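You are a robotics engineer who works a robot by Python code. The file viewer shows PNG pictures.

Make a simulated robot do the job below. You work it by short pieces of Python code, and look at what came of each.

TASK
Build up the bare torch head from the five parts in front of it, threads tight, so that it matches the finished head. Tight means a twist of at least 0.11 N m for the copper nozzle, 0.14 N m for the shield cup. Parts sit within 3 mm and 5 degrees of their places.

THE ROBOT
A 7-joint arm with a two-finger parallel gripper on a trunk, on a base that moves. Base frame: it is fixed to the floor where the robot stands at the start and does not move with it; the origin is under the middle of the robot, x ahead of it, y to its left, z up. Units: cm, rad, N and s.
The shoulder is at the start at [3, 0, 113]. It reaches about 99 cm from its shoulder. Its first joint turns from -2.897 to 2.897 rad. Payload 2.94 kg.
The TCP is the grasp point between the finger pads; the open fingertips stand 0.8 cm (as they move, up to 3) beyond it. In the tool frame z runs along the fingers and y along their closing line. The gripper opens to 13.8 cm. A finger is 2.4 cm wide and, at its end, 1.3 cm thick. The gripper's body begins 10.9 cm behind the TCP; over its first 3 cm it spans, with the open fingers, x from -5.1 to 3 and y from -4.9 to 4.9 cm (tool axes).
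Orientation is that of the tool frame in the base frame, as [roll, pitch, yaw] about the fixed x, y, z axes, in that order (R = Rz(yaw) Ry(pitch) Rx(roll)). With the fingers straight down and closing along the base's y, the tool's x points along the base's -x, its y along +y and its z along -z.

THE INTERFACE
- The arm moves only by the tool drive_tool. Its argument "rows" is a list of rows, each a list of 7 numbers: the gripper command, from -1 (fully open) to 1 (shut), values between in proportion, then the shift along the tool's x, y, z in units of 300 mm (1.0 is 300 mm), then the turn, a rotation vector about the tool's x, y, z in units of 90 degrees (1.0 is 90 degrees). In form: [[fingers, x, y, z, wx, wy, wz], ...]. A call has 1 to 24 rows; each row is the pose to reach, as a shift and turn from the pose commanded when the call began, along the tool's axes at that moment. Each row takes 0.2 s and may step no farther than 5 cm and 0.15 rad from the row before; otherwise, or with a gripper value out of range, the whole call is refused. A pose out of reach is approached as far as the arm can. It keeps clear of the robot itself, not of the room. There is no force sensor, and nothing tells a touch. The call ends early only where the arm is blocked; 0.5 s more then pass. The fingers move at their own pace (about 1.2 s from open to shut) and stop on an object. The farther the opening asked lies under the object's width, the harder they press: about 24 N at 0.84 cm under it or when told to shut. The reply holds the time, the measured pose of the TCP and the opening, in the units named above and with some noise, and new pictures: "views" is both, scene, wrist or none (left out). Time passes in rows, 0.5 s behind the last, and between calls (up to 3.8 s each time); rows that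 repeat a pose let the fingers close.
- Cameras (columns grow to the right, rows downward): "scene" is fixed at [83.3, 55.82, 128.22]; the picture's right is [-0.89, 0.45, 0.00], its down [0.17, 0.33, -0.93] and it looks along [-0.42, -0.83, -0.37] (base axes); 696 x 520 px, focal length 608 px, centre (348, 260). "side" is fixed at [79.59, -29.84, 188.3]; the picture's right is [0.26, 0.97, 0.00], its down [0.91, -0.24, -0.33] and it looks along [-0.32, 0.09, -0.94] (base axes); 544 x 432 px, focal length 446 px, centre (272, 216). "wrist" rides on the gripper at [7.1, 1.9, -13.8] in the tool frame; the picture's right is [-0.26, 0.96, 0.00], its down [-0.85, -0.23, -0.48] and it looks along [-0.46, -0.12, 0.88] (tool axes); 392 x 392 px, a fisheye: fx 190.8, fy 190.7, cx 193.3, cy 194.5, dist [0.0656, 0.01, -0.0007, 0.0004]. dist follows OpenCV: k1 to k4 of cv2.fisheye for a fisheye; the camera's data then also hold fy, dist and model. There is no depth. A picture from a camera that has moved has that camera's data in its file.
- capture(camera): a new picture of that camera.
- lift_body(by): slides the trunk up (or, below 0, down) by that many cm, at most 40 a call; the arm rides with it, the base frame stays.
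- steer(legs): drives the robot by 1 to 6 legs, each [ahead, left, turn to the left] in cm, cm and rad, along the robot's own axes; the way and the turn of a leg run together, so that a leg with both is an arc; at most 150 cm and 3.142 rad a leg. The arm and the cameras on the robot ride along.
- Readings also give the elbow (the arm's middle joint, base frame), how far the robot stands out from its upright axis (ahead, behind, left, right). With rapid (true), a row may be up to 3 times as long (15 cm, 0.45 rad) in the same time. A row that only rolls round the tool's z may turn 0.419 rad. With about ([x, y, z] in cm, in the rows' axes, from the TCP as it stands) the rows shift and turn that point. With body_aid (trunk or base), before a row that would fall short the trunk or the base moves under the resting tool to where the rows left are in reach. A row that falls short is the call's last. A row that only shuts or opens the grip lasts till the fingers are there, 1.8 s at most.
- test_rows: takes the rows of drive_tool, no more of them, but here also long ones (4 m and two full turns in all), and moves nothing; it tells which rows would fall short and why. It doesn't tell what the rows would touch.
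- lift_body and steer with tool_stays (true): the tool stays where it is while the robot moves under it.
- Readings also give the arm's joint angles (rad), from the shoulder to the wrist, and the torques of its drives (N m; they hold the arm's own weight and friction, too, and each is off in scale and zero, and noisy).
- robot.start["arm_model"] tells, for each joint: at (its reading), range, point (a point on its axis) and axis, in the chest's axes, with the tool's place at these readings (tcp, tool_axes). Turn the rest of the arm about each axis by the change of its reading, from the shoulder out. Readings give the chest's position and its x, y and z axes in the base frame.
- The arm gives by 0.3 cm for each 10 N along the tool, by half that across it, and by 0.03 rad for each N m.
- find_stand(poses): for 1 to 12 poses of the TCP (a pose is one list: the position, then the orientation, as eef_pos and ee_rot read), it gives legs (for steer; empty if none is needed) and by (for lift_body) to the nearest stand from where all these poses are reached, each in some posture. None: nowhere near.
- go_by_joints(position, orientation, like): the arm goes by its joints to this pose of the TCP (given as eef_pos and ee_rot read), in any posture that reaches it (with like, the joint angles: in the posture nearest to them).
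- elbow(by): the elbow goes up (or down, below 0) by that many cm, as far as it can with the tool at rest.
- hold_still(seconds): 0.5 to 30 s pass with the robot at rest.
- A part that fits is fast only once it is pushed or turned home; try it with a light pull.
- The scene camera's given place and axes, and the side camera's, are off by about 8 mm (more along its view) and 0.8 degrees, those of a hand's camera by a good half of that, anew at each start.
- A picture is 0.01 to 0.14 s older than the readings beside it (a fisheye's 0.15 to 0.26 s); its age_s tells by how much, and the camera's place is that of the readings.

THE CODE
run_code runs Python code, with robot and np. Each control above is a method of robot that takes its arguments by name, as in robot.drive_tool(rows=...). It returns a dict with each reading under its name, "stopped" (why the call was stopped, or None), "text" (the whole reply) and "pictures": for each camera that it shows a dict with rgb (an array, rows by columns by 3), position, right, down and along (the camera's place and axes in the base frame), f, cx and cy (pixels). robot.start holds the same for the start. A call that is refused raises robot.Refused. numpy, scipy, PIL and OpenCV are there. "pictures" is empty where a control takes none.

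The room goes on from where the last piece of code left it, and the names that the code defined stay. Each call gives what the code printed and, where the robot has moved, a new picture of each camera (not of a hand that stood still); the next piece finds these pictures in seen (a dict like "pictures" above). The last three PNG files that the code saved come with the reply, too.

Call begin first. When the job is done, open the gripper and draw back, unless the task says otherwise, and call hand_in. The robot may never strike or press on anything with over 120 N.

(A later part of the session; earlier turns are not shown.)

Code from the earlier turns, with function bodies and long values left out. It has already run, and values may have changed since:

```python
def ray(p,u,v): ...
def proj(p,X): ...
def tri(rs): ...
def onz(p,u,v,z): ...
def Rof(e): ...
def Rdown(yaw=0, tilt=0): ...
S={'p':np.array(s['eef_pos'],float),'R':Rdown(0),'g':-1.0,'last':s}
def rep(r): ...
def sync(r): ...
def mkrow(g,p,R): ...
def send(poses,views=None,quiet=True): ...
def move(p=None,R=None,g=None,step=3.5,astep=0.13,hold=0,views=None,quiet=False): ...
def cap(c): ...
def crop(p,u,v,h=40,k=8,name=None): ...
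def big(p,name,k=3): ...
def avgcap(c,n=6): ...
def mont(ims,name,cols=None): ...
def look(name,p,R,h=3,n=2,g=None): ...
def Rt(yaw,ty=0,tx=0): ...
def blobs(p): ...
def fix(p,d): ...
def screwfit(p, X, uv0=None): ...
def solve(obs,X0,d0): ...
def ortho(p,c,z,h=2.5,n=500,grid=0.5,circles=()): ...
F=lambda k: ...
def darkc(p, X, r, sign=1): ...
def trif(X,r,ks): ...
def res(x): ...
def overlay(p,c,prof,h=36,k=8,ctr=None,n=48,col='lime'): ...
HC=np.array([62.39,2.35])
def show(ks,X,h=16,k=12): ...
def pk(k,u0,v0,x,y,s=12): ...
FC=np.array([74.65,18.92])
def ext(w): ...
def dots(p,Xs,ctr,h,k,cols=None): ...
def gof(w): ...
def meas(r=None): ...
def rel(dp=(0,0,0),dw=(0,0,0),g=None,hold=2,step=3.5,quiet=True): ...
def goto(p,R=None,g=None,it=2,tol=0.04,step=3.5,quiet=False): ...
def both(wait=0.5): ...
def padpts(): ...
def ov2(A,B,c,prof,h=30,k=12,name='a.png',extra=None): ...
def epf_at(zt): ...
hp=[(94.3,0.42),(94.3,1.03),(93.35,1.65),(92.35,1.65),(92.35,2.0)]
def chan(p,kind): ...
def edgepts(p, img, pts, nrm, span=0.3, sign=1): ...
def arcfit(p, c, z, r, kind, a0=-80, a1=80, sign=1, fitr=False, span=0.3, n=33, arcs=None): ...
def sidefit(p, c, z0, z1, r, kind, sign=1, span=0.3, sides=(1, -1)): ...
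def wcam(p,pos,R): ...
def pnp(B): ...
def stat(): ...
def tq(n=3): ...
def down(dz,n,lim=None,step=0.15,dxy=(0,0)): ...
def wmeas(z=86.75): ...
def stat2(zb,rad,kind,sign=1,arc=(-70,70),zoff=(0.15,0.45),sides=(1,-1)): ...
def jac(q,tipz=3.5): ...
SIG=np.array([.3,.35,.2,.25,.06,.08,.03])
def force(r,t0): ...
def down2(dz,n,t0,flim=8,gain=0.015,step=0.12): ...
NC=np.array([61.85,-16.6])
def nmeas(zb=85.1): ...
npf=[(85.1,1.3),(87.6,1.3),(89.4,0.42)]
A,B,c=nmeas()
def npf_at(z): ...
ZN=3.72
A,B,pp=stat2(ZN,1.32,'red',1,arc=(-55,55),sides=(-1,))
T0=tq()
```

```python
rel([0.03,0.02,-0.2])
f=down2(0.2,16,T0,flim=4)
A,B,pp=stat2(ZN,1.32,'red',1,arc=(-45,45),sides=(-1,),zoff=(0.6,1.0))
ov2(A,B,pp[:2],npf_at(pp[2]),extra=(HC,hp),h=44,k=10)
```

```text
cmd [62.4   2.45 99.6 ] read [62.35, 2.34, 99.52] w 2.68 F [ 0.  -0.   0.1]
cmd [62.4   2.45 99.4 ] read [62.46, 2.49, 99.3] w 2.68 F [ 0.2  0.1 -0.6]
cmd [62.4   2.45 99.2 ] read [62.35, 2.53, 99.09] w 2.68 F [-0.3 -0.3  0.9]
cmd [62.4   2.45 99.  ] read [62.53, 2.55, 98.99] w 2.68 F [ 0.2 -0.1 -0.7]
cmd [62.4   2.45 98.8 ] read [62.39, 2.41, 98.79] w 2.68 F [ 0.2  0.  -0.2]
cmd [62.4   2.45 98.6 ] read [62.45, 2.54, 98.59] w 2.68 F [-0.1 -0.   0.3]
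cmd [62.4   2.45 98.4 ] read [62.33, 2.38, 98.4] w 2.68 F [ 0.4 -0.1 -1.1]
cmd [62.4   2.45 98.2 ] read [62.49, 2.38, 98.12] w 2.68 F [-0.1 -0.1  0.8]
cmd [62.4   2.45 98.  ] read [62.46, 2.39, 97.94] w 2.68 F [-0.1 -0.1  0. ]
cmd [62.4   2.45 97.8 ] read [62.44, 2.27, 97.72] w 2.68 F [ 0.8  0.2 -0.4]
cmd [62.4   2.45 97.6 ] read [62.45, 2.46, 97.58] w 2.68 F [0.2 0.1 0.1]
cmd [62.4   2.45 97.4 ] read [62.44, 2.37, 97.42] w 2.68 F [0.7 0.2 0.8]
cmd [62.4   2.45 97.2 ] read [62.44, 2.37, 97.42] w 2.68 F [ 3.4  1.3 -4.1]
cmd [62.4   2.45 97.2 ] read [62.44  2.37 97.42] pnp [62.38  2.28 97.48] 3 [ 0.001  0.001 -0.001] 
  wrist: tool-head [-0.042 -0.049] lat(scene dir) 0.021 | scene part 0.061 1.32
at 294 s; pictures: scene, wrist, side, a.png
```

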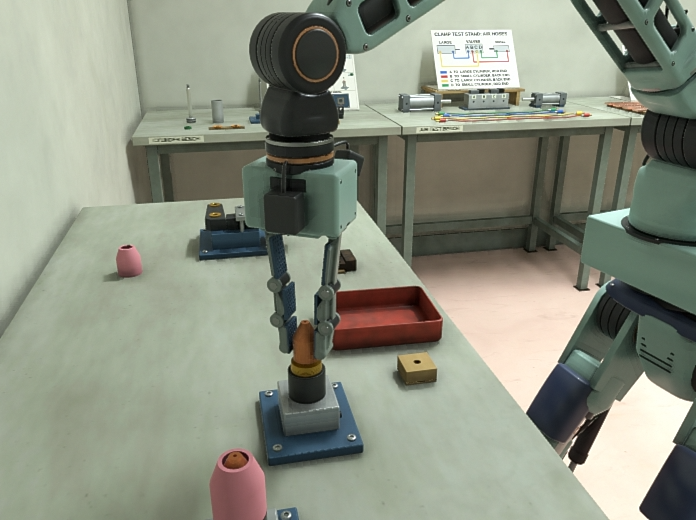

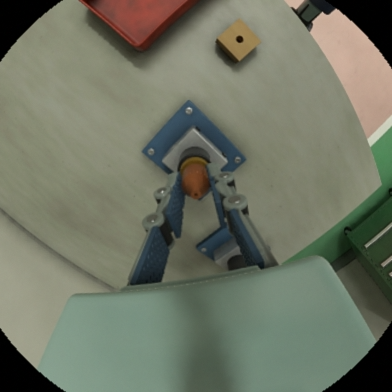

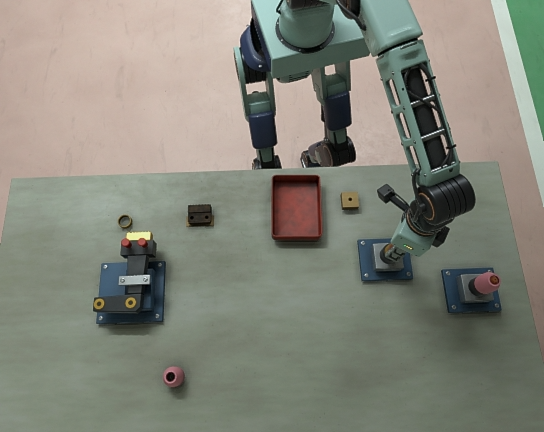

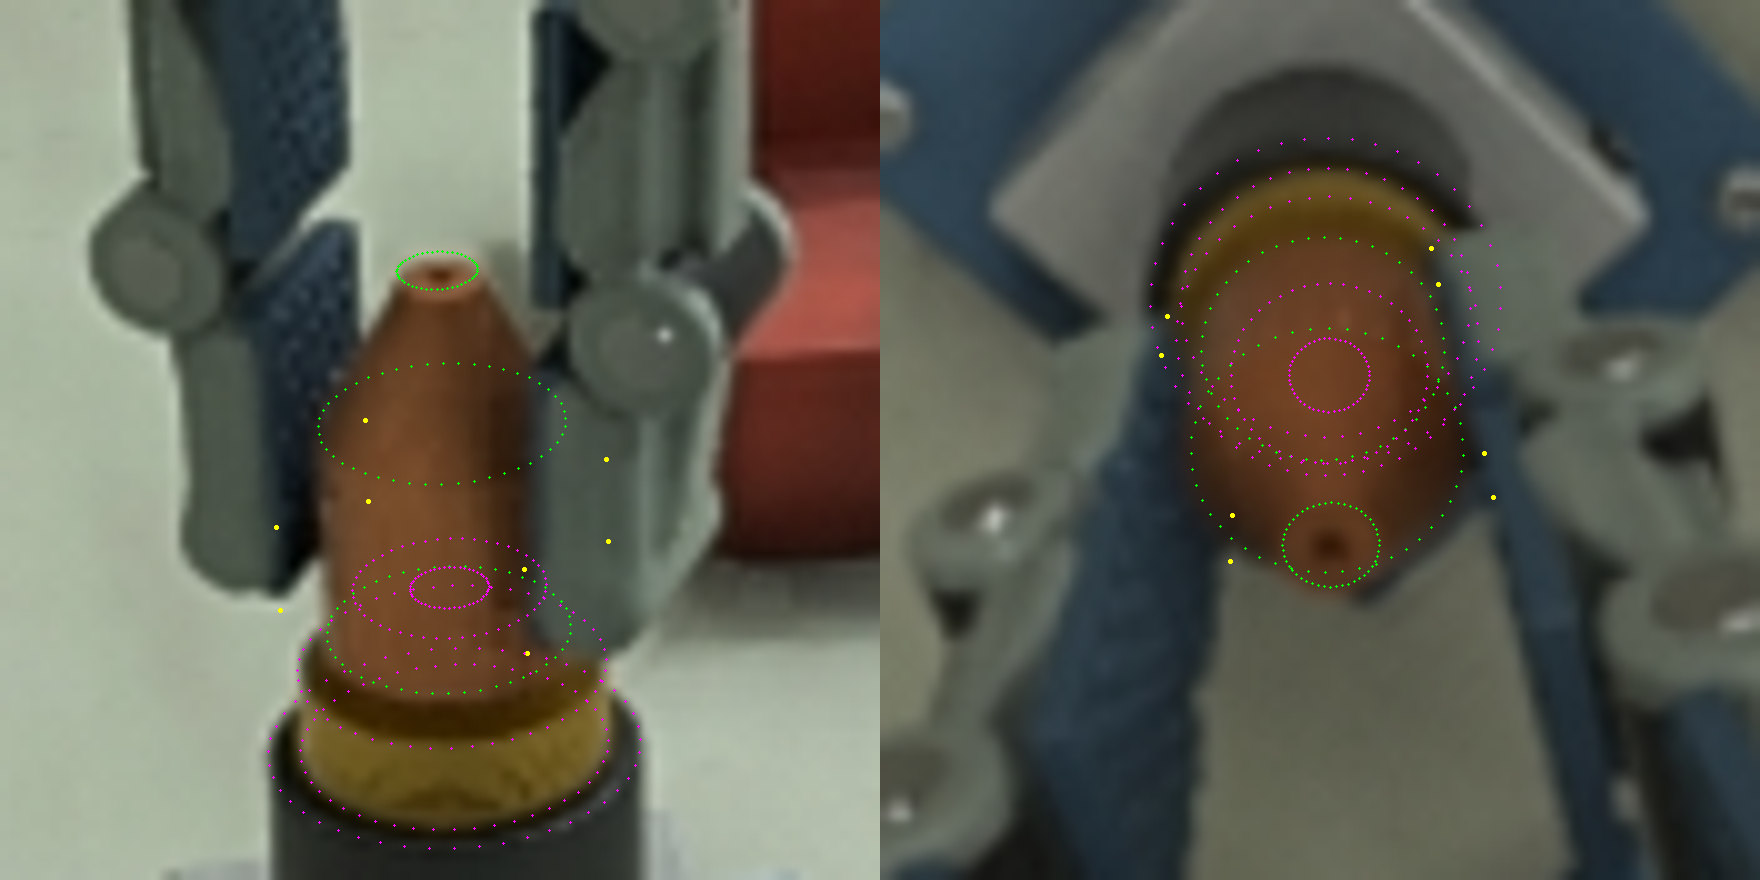

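```python
def latforce(r):
    J,_=jac(r['joint angles']);dt=np.array(r['joint torques'])-np.array([0.05,0,0,0,0.02,0.0,-0.17])
    idx=[0,4,5];w=1/SIG[idx]
    return np.linalg.lstsq(J[idx][:,:2]*w[:,None],dt[idx]*w,rcond=None)[0]
def yawof(): return float(np.arctan2(-S['R'][1,0],-S['R'][0,0]))
LOG=[]
def turn(n,da=0.3,tlim=0.10,press=0.2,gain=0.012,feed=0.0,ymin=-2.85):
    zs=[]
    for i in range(n):
        y=yawof()-da
        if y<ymin:print('end of stroke');break
        f=latforce(S['last']);lat=np.clip(-gain*f*(np.abs(f)>1),-0.06,0.06)
        dz=-feed*da/(2*np.pi)
        if press is not None and len(zs)>=2: dz+=np.clip(0.4*(np.mean(zs[-2:])-press-S['p'][2]),-0.04,0.06)
        r=move(S['p']+[*lat,dz],Rdown(y),astep=0.1,hold=1,quiet=True)
        zs.append(r['eef_pos'][2]);t7=r['joint torques'][6]+0.17;LOG.append((y,S['p'].copy(),r))
        ye=(r['ee_rot'][2]-np.pi-y+np.pi)%(2*np.pi)-np.pi
        print('yaw %.2f lag %.3f'%(y,ye),'cmd',S['p'].round(2),'read',r['eef_pos'],'w',r['gripper_width'],'F',latforce(r).round(1),'t2 %.1f t7 %.2f'%(r['joint torques'][1],t7))
        if r['stopped'] or t7>tlim: print('torque');break
turn(12)
A,B=both();pp,Rp,n,_=pnp(B);print(pp,n);B=wcam(B,pp,Rp)
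ov2(A,B,HC,npf_at(pp[2]),extra=(HC,hp),h=44,k=10)
```

```text
yaw 0.50 lag 0.003 cmd [62.36  2.43 97.2 ] read [62.44, 2.38, 97.42] w 2.68 F [1.9 2.7] t2 -17.9 t7 0.04
yaw 0.20 lag 0.005 cmd [62.34  2.4  97.2 ] read [62.44, 2.39, 97.41] w 2.68 F [1.7 2.2] t2 -19.5 t7 0.06
yaw -0.10 lag 0.005 cmd [62.32  2.38 97.21] read [62.44, 2.39, 97.41] w 2.68 F [1.1 1.3] t2 -18.0 t7 -0.01
yaw -0.40 lag 0.002 cmd [62.3   2.36 97.21] read [62.44, 2.39, 97.4] w 2.68 F [ 0.4 -0. ] t2 -19.2 t7 0.05
yaw -0.70 lag -0.002 cmd [62.3   2.36 97.21] read [62.43, 2.41, 97.4] w 2.68 F [-0.6 -0.3] t2 -19.6 t7 0.05
yaw -1.00 lag 0.001 cmd [62.3   2.36 97.2 ] read [62.44, 2.41, 97.39] w 2.68 F [-1.3 -1.1] t2 -18.2 t7 0.04
yaw -1.30 lag 0.005 cmd [62.32  2.37 97.2 ] read [62.44, 2.41, 97.38] w 2.68 F [-2.4 -2.6] t2 -18.8 t7 0.05
yaw -1.60 lag 0.001 cmd [62.35  2.41 97.19] read [62.45, 2.4, 97.37] w 2.68 F [-2.  -1.1] t2 -17.2 t7 0.03
yaw -1.90 lag 0.004 cmd [62.37  2.42 97.19] read [62.44, 2.46, 97.41] w 2.68 F [ 1.5 -0.9] t2 -18.0 t7 0.05
yaw -2.20 lag -0.006 cmd [62.35  2.42 97.19] read [62.44, 2.46, 97.41] w 2.68 F [-0.8  0.1] t2 -17.4 t7 0.04
yaw -2.50 lag 0.001 cmd [62.35  2.42 97.2 ] read [62.45, 2.46, 97.4] w 2.68 F [-2.5 -0. ] t2 -18.8 t7 0.04
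yaw -2.80 lag -0.002 cmd [62.38  2.42 97.2 ] read [62.44, 2.45, 97.39] w 2.68 F [-2.2  0.4] t2 -18.5 t7 0.04
[62.44689394  2.35801699 97.51746558] 4
at 307 s; pictures: scene, wrist, side, a.png
```

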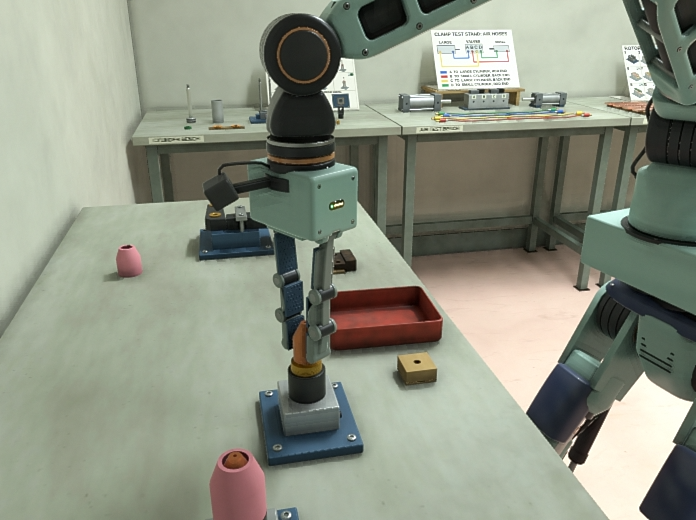

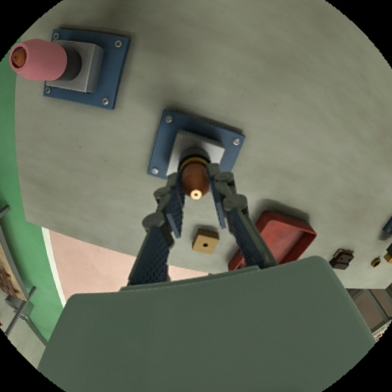

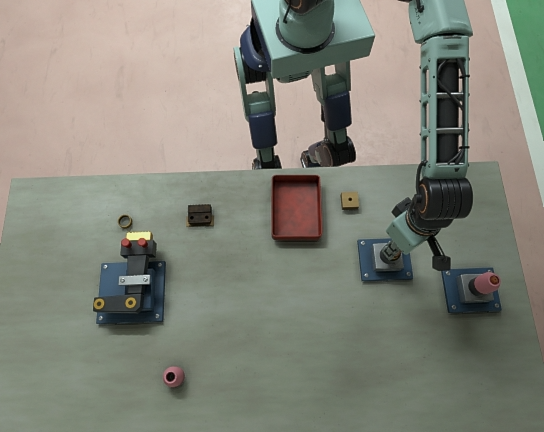

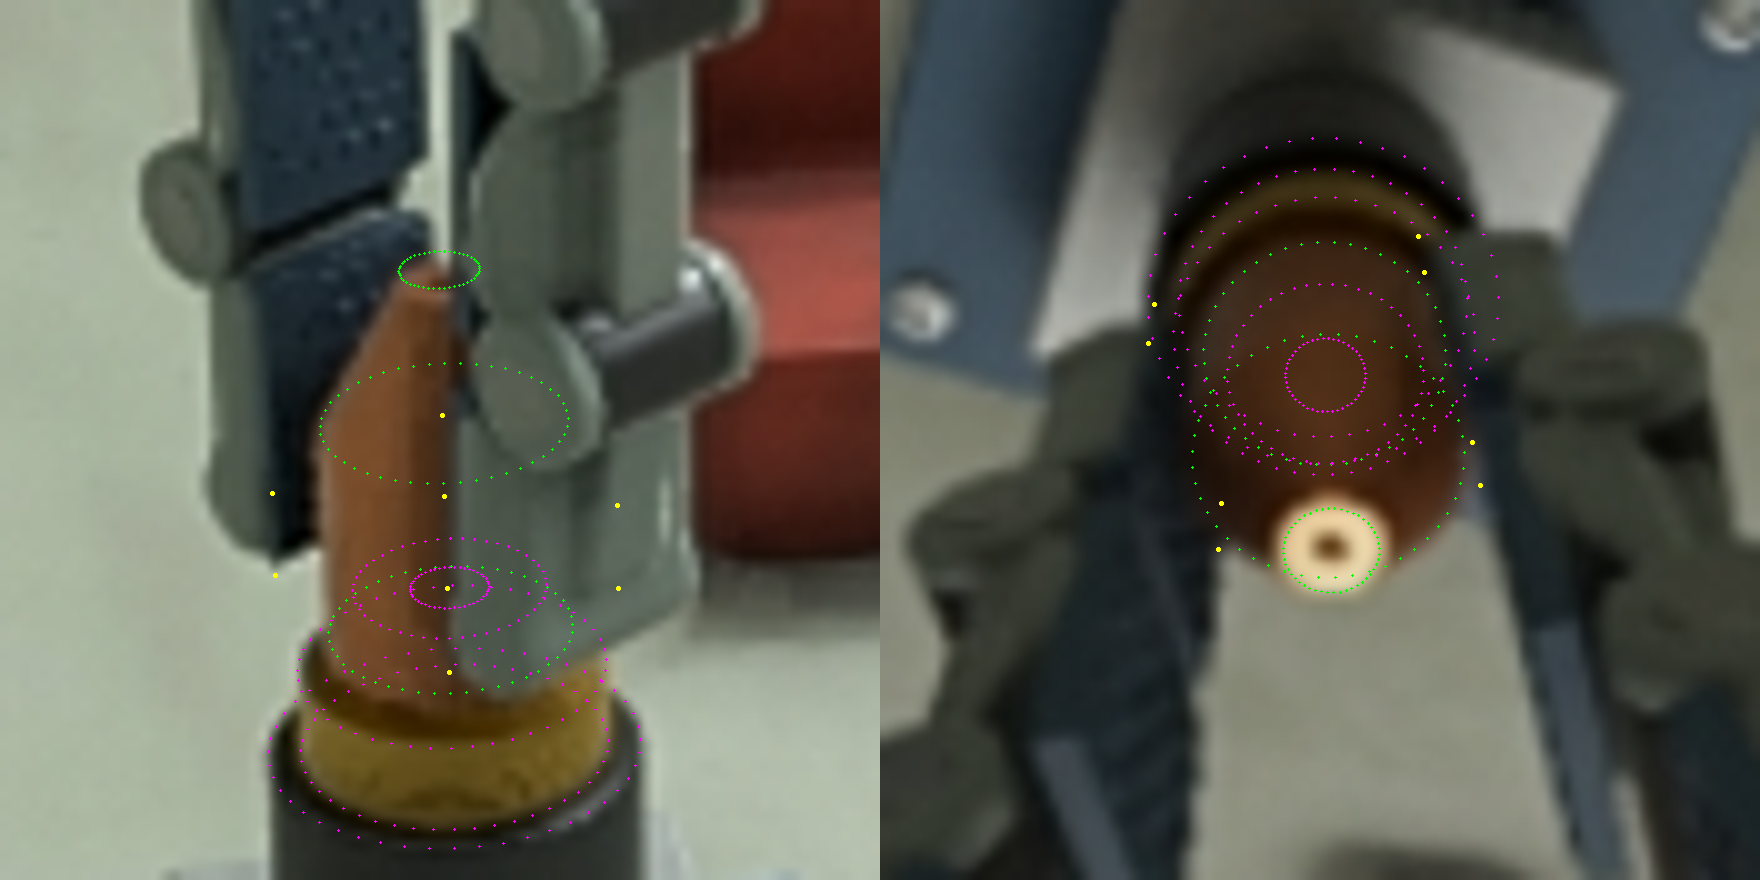

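```python
def tipz(A,z0=97.9):
    f=darkc(A,[*HC,z0],0.15);o,d=ray(A,*f[0]);t=((HC-o[:2])@d[:2])/(d[:2]@d[:2]);X=o+t*d;return X[2],f[0]
def back(wopen=4.4,y1=2.8,zc=None,midlook=True):
    move([62.40,2.40,S['p'][2]+0.2 if zc is None else zc],quiet=True)
    move(g=gof(wopen),hold=3,quiet=True)
    move(R=Rdown(-1.0),astep=0.14,quiet=True)
    move(R=Rdown(1.2),astep=0.14,hold=1,quiet=True)
    A,B=both()
    move(R=Rdown(y1),astep=0.14,hold=2,quiet=True)
    return A
A=back();print(tipz(A))
A2,B=both();pp,Rp,n,_=pnp(B);print(S['p'],pp,n);B=wcam(B,pp,Rp)
mont([overlay(A,HC,npf_at(97.45),40,10),overlay(B,pp[:2],npf_at(97.45),40,10)],'a.png')
```

```text
(np.float64(97.93508830771782), array([304.48260878, 321.88027216]))
[62.4         2.4        97.40005052] [62.38568774  2.34035494 97.39144835] 4
at 319 s; pictures: scene, wrist, side, a.png
```

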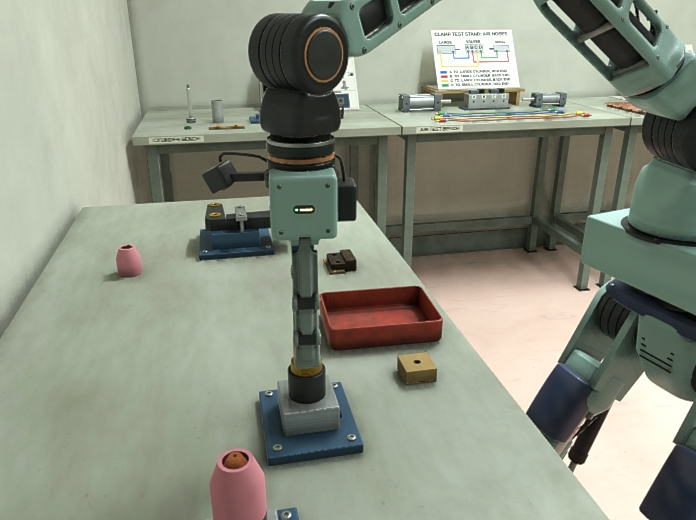

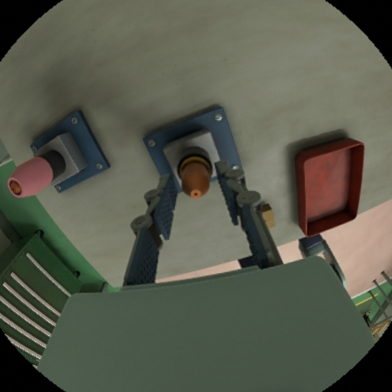

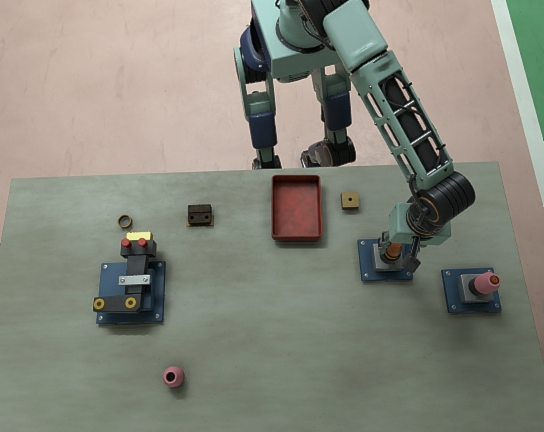

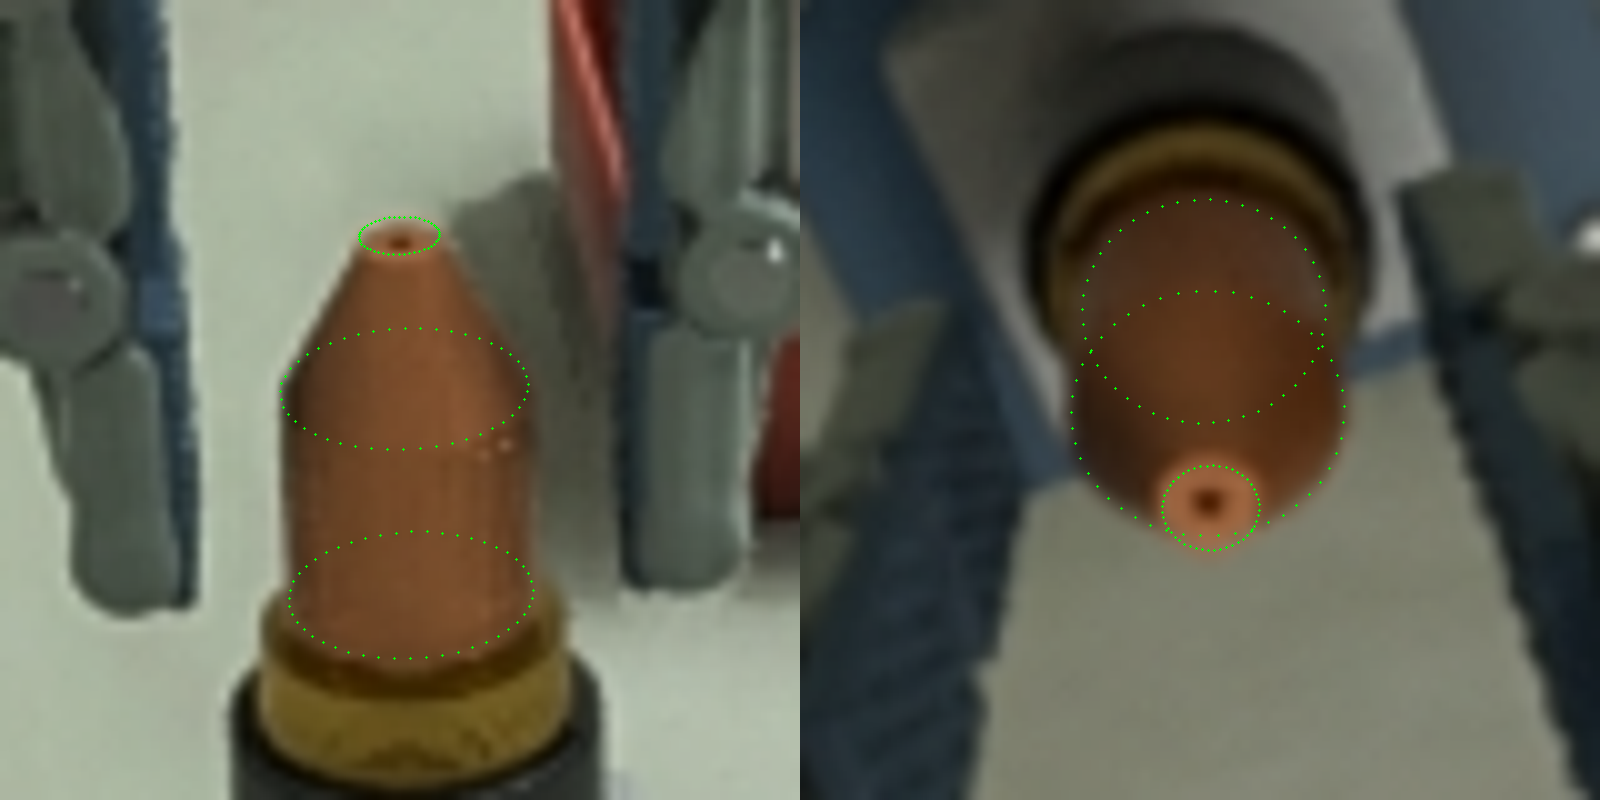

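```python
move(g=gof(3.1),hold=2,quiet=True);move(g=gof(2.5),hold=2,quiet=True);move(g=gof(1.7),hold=3)
rel([0,0,-0.2])
turn(14,da=0.4,feed=0.1)
```

```text
t 322.2 pos [62.24, 2.24, 97.26] rot [3.139, -0.005, -0.343] w 2.71 stop None 
   q [0.312, 0.81, 0.6, 1.312, -0.466, 1.157, -2.47] tau [0.12, -20.57, 3.88, -7.36, -0.03, -0.04, -0.2]
yaw 2.40 lag 0.002 cmd [62.4   2.4  97.19] read [62.26, 2.25, 97.25] w 2.71 F [ 2.1 -0.3] t2 -19.1 t7 0.04
yaw 2.00 lag 0.002 cmd [62.37  2.4  97.19] read [62.27, 2.26, 97.25] w 2.71 F [0.1 0.5] t2 -18.6 t7 0.02
yaw 1.60 lag -0.001 cmd [62.37  2.4  97.14] read [62.29, 2.26, 97.24] w 2.71 F [-0.8 -0.6] t2 -19.0 t7 0.05
yaw 1.20 lag 0.001 cmd [62.37  2.4  97.1 ] read [62.41, 2.33, 97.26] w 2.71 F [-0.3  0.4] t2 -18.8 t7 0.00
yaw 0.80 lag 0.006 cmd [62.37  2.4  97.07] read [62.42, 2.32, 97.25] w 2.71 F [-0.7  0.8] t2 -18.2 t7 0.01
yaw 0.40 lag 0.003 cmd [62.37  2.4  97.06] read [62.42, 2.3, 97.24] w 2.71 F [-2.1 -0.1] t2 -17.8 t7 0.04
yaw -0.00 lag -0.001 cmd [62.4   2.4  97.05] read [62.43, 2.28, 97.22] w 2.71 F [0.4 1.1] t2 -19.4 t7 0.03
yaw -0.40 lag 0.006 cmd [62.4   2.39 97.03] read [62.38, 2.35, 97.26] w 2.71 F [0.8 0.5] t2 -18.1 t7 0.05
yaw -0.80 lag 0.003 cmd [62.4   2.39 97.03] read [62.36, 2.34, 97.25] w 2.71 F [-0.8  0.4] t2 -18.3 t7 0.05
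yaw -1.20 lag -0.003 cmd [62.4   2.39 97.03] read [62.35, 2.33, 97.24] w 2.71 F [0.9 0.6] t2 -17.7 t7 0.03
yaw -1.60 lag -0.001 cmd [62.4   2.39 97.03] read [62.35, 2.33, 97.23] w 2.71 F [0.1 0.5] t2 -18.6 t7 0.04
yaw -2.00 lag 0.004 cmd [62.4   2.39 97.03] read [62.33, 2.33, 97.22] w 2.71 F [0.5 0.3] t2 -17.7 t7 0.05
yaw -2.40 lag 0.000 cmd [62.4   2.39 97.02] read [62.37, 2.31, 97.17] w 2.71 F [0.8 1.4] t2 -18.5 t7 0.03
yaw -2.80 lag 0.000 cmd [62.4   2.37 97.  ] read [62.35, 2.32, 97.16] w 2.71 F [0.7 0.1] t2 -17.1 t7 0.02
at 339 s; pictures: scene, wrist, side
```

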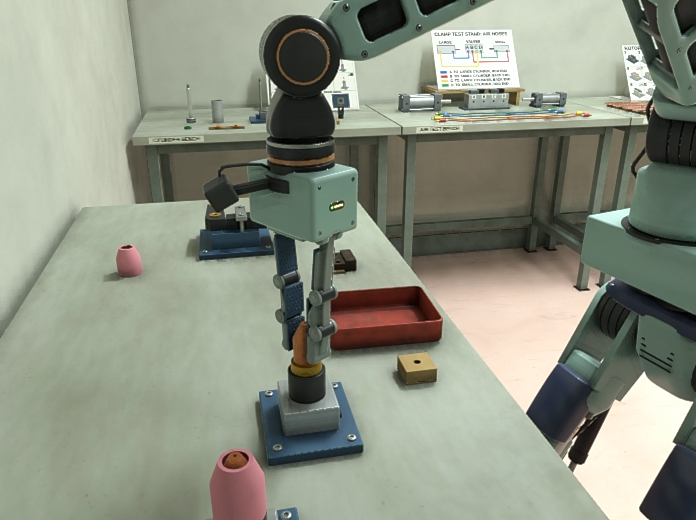

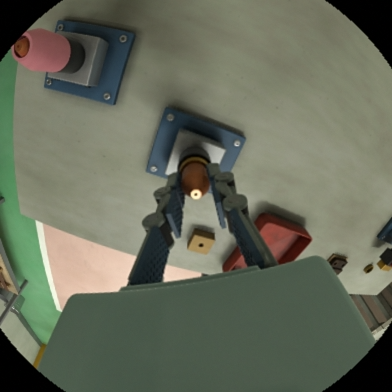

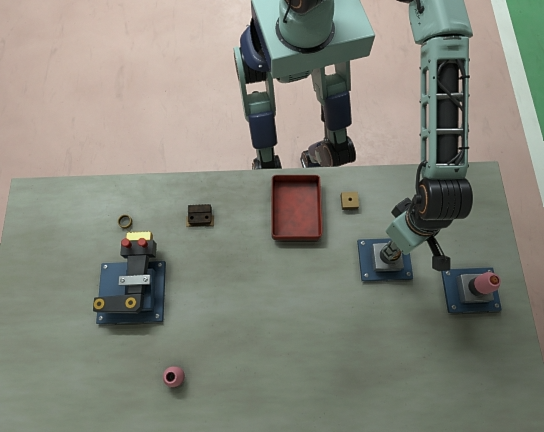

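```python
def grab(wp):
    move(g=gof(wp+0.45),hold=2,quiet=True);move(g=gof(wp-0.2),hold=2,quiet=True);r=move(g=gof(wp-1.0),hold=3,quiet=True);print('w',r['gripper_width'])
A=back(zc=97.22);print(tipz(A))
grab(2.68);rel([0,0,-0.2])
turn(14,da=0.4,feed=0.1)
```

```text
(np.float64(97.86442692868569), array([304.58260878, 322.48027216]))
w 2.65
yaw 2.40 lag -0.002 cmd [62.41  2.38 97.01] read [62.35, 2.33, 97.25] w 2.65 F [0.4 1.5] t2 -18.2 t7 0.04
yaw 2.00 lag 0.004 cmd [62.41  2.36 97.01] read [62.33, 2.32, 97.24] w 2.65 F [0.7 1.6] t2 -18.1 t7 0.07
yaw 1.60 lag 0.001 cmd [62.41  2.34 97.02] read [62.31, 2.32, 97.23] w 2.65 F [0.3 1.6] t2 -19.3 t7 0.05
yaw 1.20 lag 0.001 cmd [62.41  2.32 97.02] read [62.3, 2.33, 97.22] w 2.65 F [1.5 1. ] t2 -19.2 t7 0.04
yaw 0.80 lag 0.005 cmd [62.39  2.32 97.01] read [62.35, 2.44, 97.31] w 2.65 F [0.5 1. ] t2 -18.1 t7 0.03
yaw 0.40 lag 0.002 cmd [62.39  2.32 97.03] read [62.34, 2.45, 97.3] w 2.65 F [0.9 1.3] t2 -18.3 t7 0.03
yaw -0.00 lag 0.004 cmd [62.39  2.31 97.05] read [62.34, 2.46, 97.29] w 2.65 F [-0.1  0.5] t2 -19.4 t7 0.05
yaw -0.40 lag -0.003 cmd [62.39  2.31 97.06] read [62.34, 2.46, 97.28] w 2.65 F [ 1.6 -0.4] t2 -19.2 t7 0.04
yaw -0.80 lag -0.001 cmd [62.38  2.31 97.07] read [62.35, 2.47, 97.28] w 2.65 F [ 1.4 -0.6] t2 -18.7 t7 0.02
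yaw -1.20 lag 0.000 cmd [62.36  2.31 97.06] read [62.36, 2.48, 97.27] w 2.65 F [ 0.9 -0.3] t2 -18.4 t7 0.05
yaw -1.60 lag -0.001 cmd [62.36  2.31 97.06] read [62.37, 2.48, 97.26] w 2.65 F [ 0.9 -0.3] t2 -18.6 t7 0.03
yaw -2.00 lag 0.005 cmd [62.36  2.31 97.06] read [62.37, 2.34, 97.18] w 2.65 F [ 1.1 -1.4] t2 -18.9 t7 0.05
yaw -2.40 lag 0.002 cmd [62.34  2.32 97.04] read [62.38, 2.33, 97.17] w 2.61 F [-1.9 -2.2] t2 -18.9 t7 0.06
yaw -2.80 lag -0.002 cmd [62.37  2.35 97.01] read [62.37, 2.33, 97.16] w 2.61 F [-0.5 -0.1] t2 -17.9 t7 0.01
at 371 s; pictures: scene, wrist, side
```

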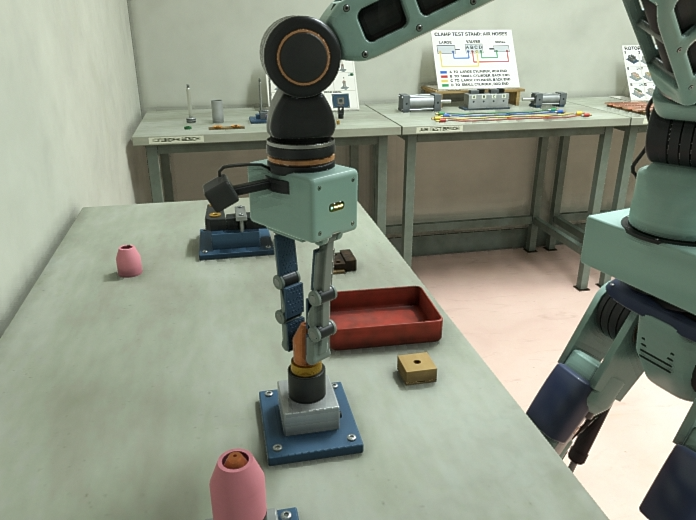

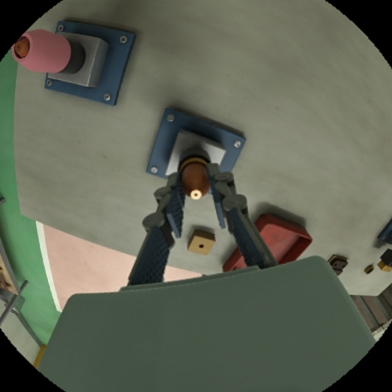

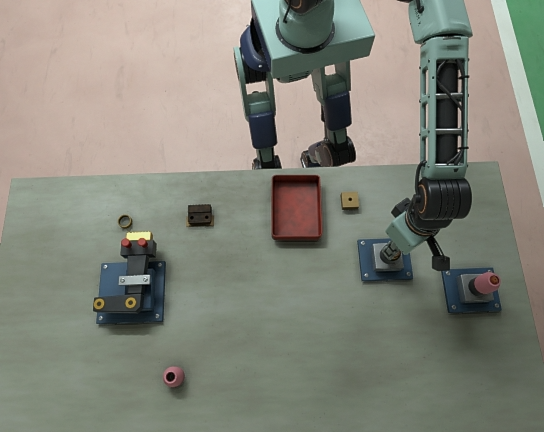

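```python
A=back(zc=97.2);print(tipz(A))
grab(2.68);rel([0,0,-0.18])
turn(28,da=0.2,feed=0.1,tlim=0.11)
```

```text
(np.float64(97.79417640788544), array([304.58260878, 323.08027216]))
w 2.68
yaw 2.60 lag -0.000 cmd [62.38  2.38 97.02] read [62.27, 2.38, 96.95] w 2.68 F [ 2.4 -0.2] t2 -21.4 t7 0.06
yaw 2.40 lag -0.002 cmd [62.35  2.38 97.01] read [62.27, 2.37, 96.95] w 2.68 F [0.3 0.3] t2 -21.1 t7 0.02
yaw 2.20 lag -0.001 cmd [62.35  2.38 96.97] read [62.26, 2.37, 96.94] w 2.68 F [-1.9  1.8] t2 -19.4 t7 0.05
yaw 2.00 lag -0.004 cmd [62.38  2.36 96.93] read [62.26, 2.37, 96.94] w 2.68 F [-0.4  1. ] t2 -18.4 t7 0.05
yaw 1.80 lag -0.003 cmd [62.38  2.35 96.88] read [62.36, 2.35, 97.19] w 2.68 F [-2.7 -0.1] t2 -18.6 t7 0.06
yaw 1.60 lag -0.005 cmd [62.41  2.35 96.87] read [62.36, 2.35, 97.18] w 2.68 F [-0.6  0.9] t2 -18.9 t7 0.01
yaw 1.40 lag -0.001 cmd [62.41  2.35 96.91] read [62.36, 2.35, 97.18] w 2.68 F [-1.5 -0.1] t2 -18.4 t7 0.01
yaw 1.20 lag -0.005 cmd [62.43  2.35 96.94] read [62.35, 2.36, 97.18] w 2.68 F [-0.8  1. ] t2 -18.3 t7 0.01
yaw 1.00 lag -0.002 cmd [62.43  2.35 96.95] read [62.35, 2.36, 97.17] w 2.68 F [1.1 0.3] t2 -19.0 t7 0.04
yaw 0.80 lag 0.001 cmd [62.41  2.35 96.96] read [62.35, 2.36, 97.17] w 2.68 F [ 1.5 -1.1] t2 -19.3 t7 0.02
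yaw 0.60 lag 0.001 cmd [62.4   2.36 96.96] read [62.35, 2.36, 97.17] w 2.68 F [ 2.2 -0.9] t2 -20.3 t7 0.02
yaw 0.40 lag -0.004 cmd [62.37  2.36 96.96] read [62.34, 2.37, 97.16] w 2.68 F [ 0.1 -0.5] t2 -19.5 t7 0.07
yaw 0.20 lag -0.001 cmd [62.37  2.36 96.96] read [62.34, 2.37, 97.16] w 2.68 F [-0.3  0.1] t2 -19.6 t7 0.03
yaw -0.00 lag 0.002 cmd [62.37  2.36 96.96] read [62.34, 2.38, 97.16] w 2.68 F [-1.2 -0.7] t2 -19.4 t7 0.06
yaw -0.20 lag 0.001 cmd [62.38  2.36 96.95] read [62.34, 2.38, 97.15] w 2.68 F [-1.3 -1.4] t2 -19.5 t7 0.05
yaw -0.40 lag -0.003 cmd [62.4   2.38 96.95] read [62.35, 2.38, 97.15] w 2.68 F [-0.1 -2.1] t2 -19.4 t7 0.05
yaw -0.60 lag -0.006 cmd [62.4   2.4  96.95] read [62.35, 2.39, 97.15] w 2.68 F [-1.9 -1.7] t2 -19.8 t7 0.01
yaw -0.80 lag 0.000 cmd [62.42  2.42 96.95] read [62.36, 2.39, 97.14] w 2.68 F [ 0.5 -1.3] t2 -18.8 t7 0.06
yaw -1.00 lag 0.003 cmd [62.42  2.44 96.94] read [62.36, 2.39, 97.14] w 2.68 F [ 0.7 -0.7] t2 -19.0 t7 0.15
torque
at 403 s; pictures: scene, wrist, side
```

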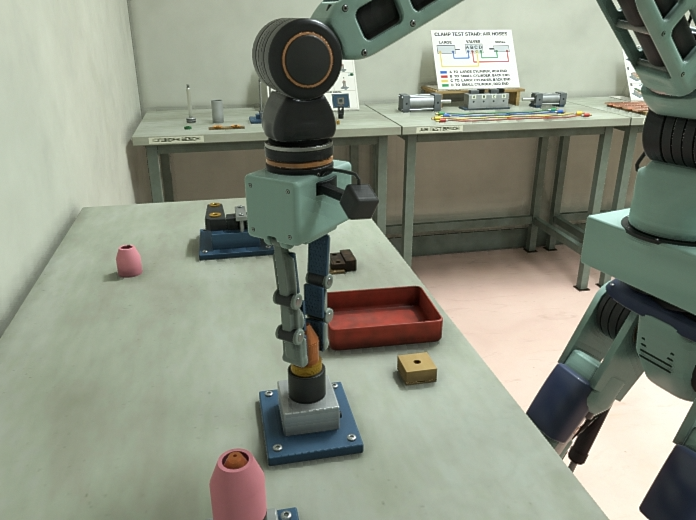

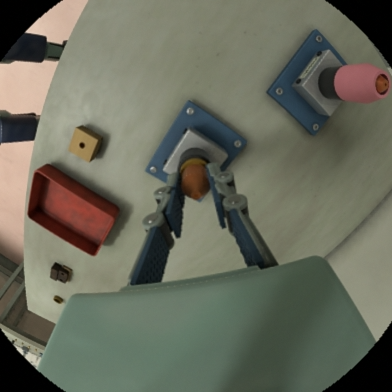

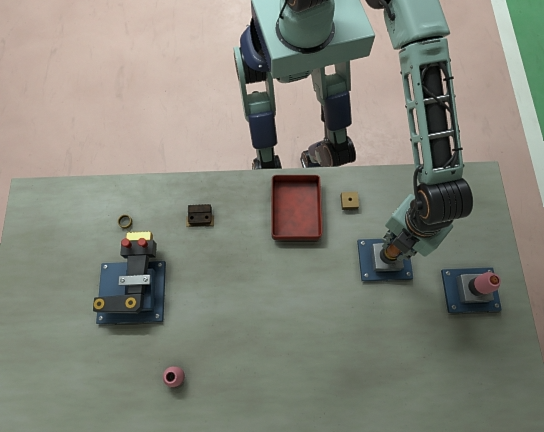

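```python
def tighten(n,da=0.04,target=0.24):
    for i in range(n):
        y=yawof()-da
        r=move(R=Rdown(y),hold=1,quiet=True);t=(tq(2)[6]*2+r['joint torques'][6])/3+0.17
        ye=(r['ee_rot'][2]-np.pi-y+np.pi)%(2*np.pi)-np.pi
        print('yaw %.2f lag %.3f'%(y,ye),'w',r['gripper_width'],'F',latforce(r).round(1),'t7 now %.2f mean %.3f'%(r['joint torques'][6]+0.17,t))
        if r['stopped'] or t>target:break
print(tq(3)[6]+0.17)
tighten(8)
```

```text
0.1
yaw -1.04 lag 0.003 w 2.68 F [-0.8 -0.5] t7 now 0.15 mean 0.130
yaw -1.08 lag 0.002 w 2.68 F [-0.9 -1.1] t7 now 0.17 mean 0.150
yaw -1.12 lag 0.004 w 2.68 F [ 0.2 -1. ] t7 now 0.19 mean 0.187
yaw -1.16 lag 0.002 w 2.68 F [-1.1 -0.1] t7 now 0.24 mean 0.187
yaw -1.20 lag 0.003 w 2.68 F [-1.2  0.1] t7 now 0.21 mean 0.163
yaw -1.24 lag 0.005 w 2.68 F [-0.2  0.2] t7 now 0.23 mean 0.190
yaw -1.28 lag 0.005 w 2.68 F [0.  0.5] t7 now 0.22 mean 0.193
yaw -1.32 lag 0.010 w 2.68 F [0.3 0.5] t7 now 0.26 mean 0.223
at 416 s; pictures: scene, wrist, side
```

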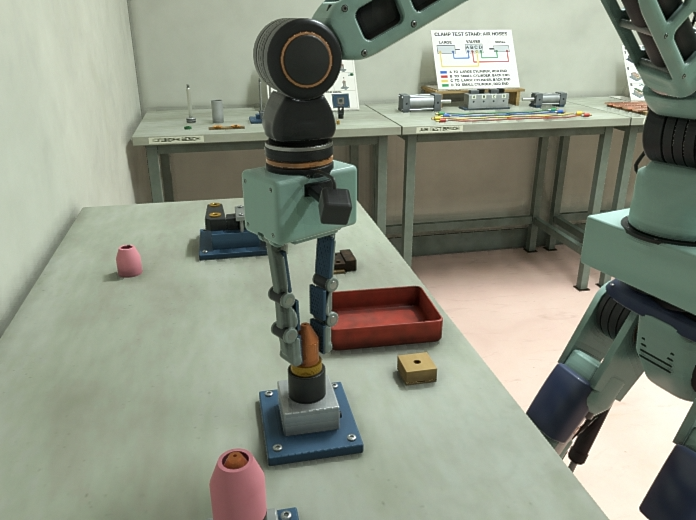

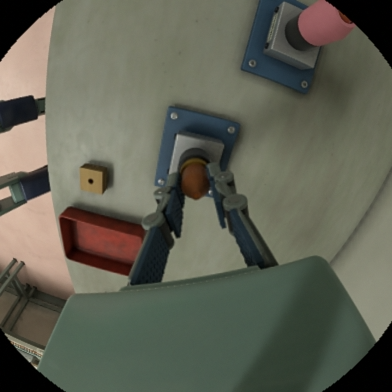

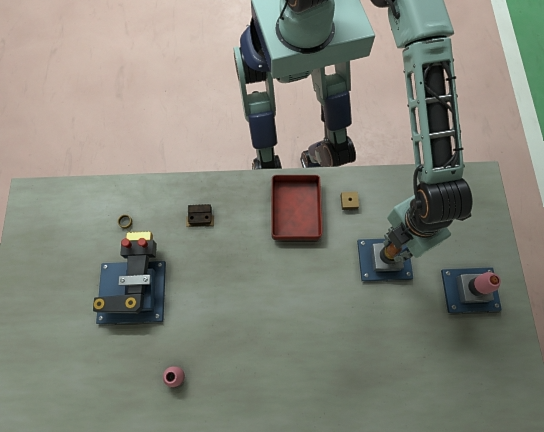

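```python
rel([0,0,0.17]);move(g=gof(4.6),hold=4,quiet=True)
rel([0,0,7],step=1.2);move(R=Rdown(0.8),hold=1,quiet=True)
A,B=both();print(tipz(A,97.7))
f=darkc(A,[*FC,97.7],0.15);o,d=ray(A,*f[0]);t=((FC-o[:2])@d[:2])/(d[:2]@d[:2]);print('finished tip',o+t*d)
pp,Rp,n,_=pnp(B);B=wcam(B,pp,Rp)
ov2(A,B,HC,[(93.4,1.33),(95.9,1.33),(97.72,0.42)],extra=(HC,hp[2:]),h=40,k=11)
```

```text
(np.float64(97.69952694467284), array([304.63847875, 323.88562761]))
finished tip [74.6777456  18.91367912 97.60549432]
at 425 s; pictures: scene, wrist, side, a.png
```

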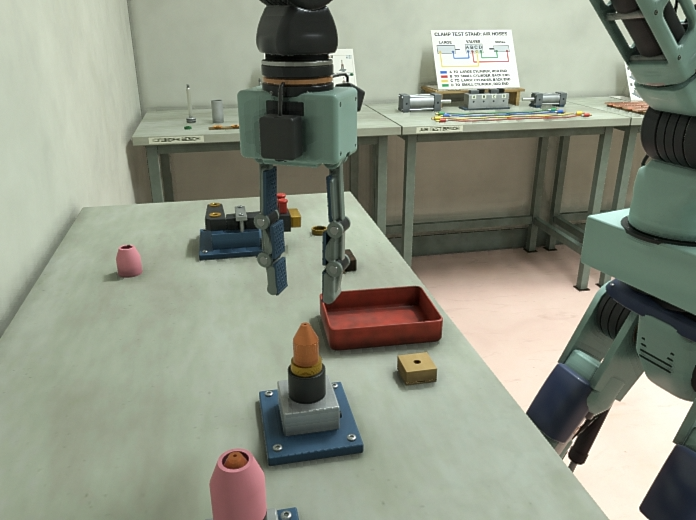

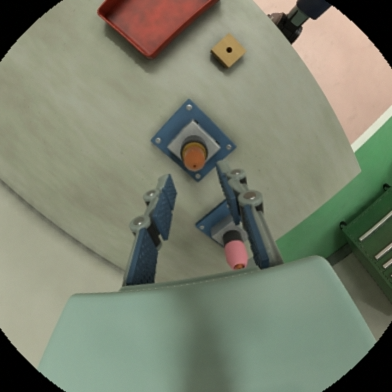

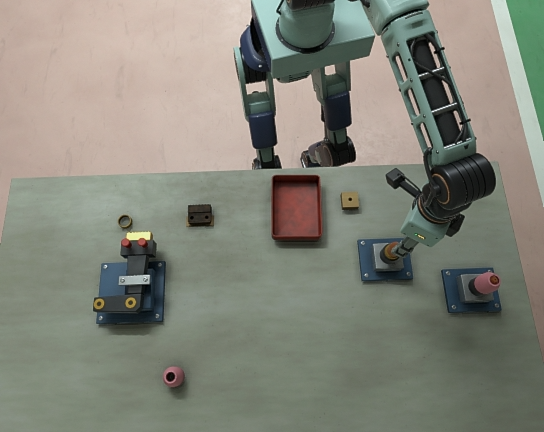

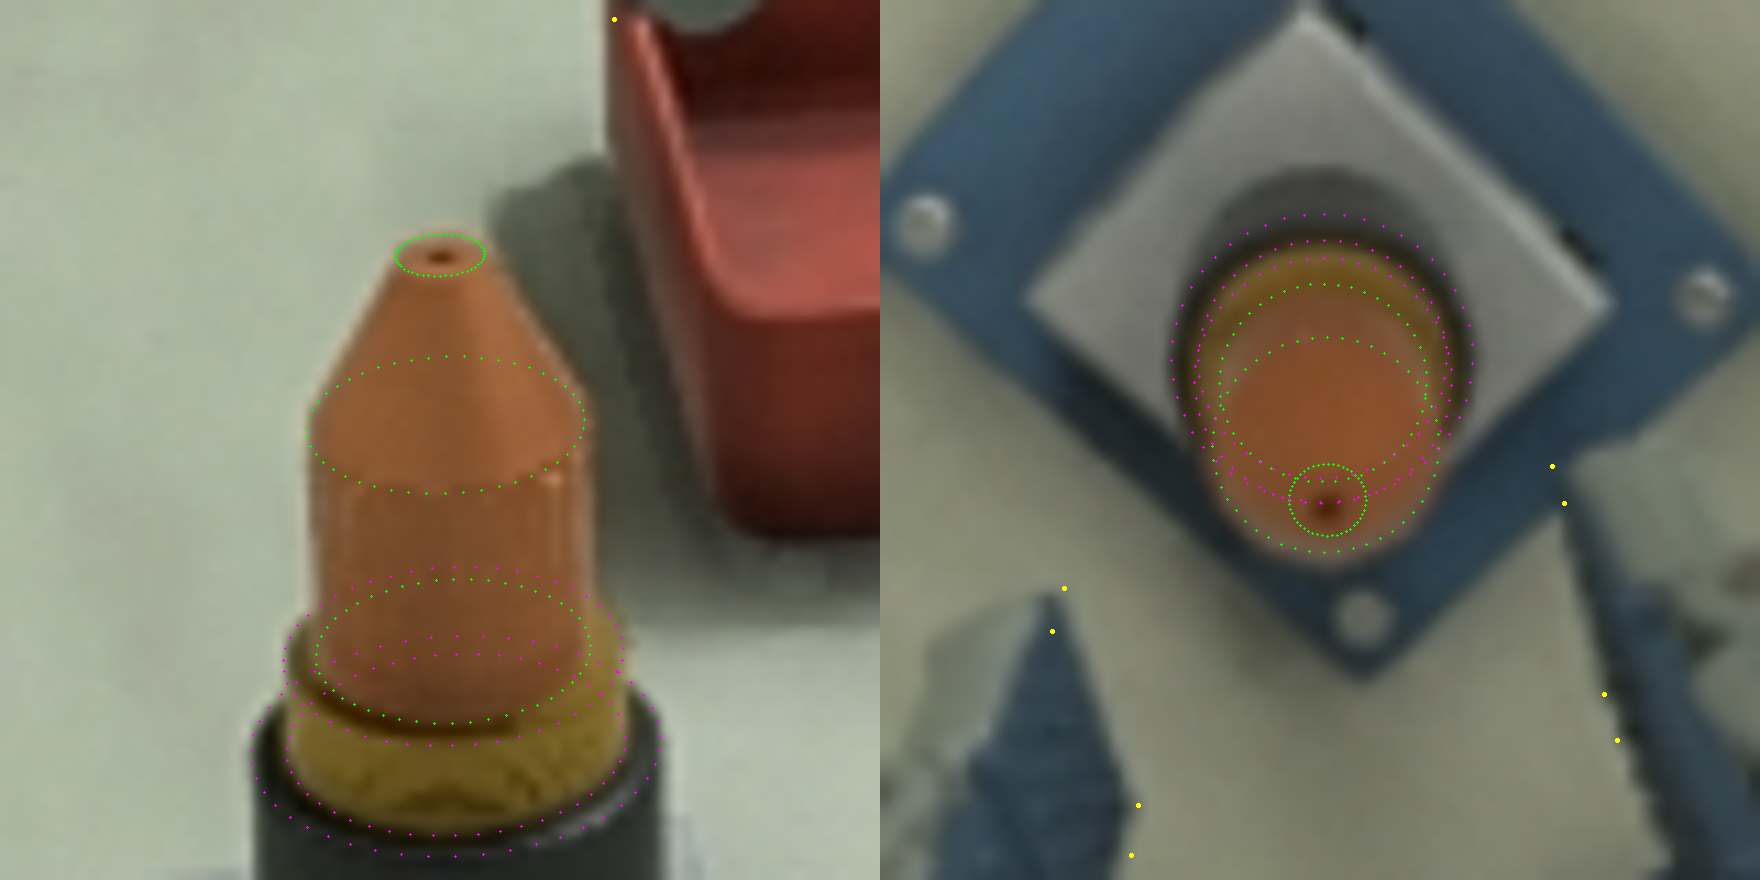

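```python
BC=np.array([36.25,-55.35])
move([60,0,107],g=gof(5.2),quiet=True)
move([*BC,105],Rdown(0.8),quiet=True)
move([*BC,94],quiet=True)
move([*BC,91],step=0.6,hold=2,quiet=True)
def bmeas(zb=85.0,c0=None):
    A,B=both();B=wcam(B,S['p'],S['R'])
    c0=S['p'][:2] if c0 is None else c0
    c1,r,e=arcfit(B,c0,zb,1.6,'rb',-75,75,span=0.4)
    c2,r,e=arcfit(B,c1,zb+1.1,1.6,'rb',105,255,span=0.25)
    so_,sr,l=sidefit(A,S['p'][:2],zb+0.4,zb+0.9,1.6,'rb',span=0.5)
    print('cmd',S['p'].round(2),'read',meas()[0],'base-tool',(c1-S['p'][:2]).round(3),'top-tool',(c2-S['p'][:2]).round(3),'scene',round(so_,2),round(sr,2));return A,B,(c1+c2)/2
A,B,c=bmeas()
bp=[(85.0,1.6),(86.1,1.6),(86.1,1.38)]
ov2(A,B,c,bp,h=40,k=11)
```

```text
cmd [ 36.25 -55.35  91.  ] read [ 36.24 -55.07  91.  ] base-tool [ 0.096 -0.145] top-tool [ 0.158 -0.15 ] scene 0.21 1.48
at 433 s; pictures: scene, wrist, side, a.png
```

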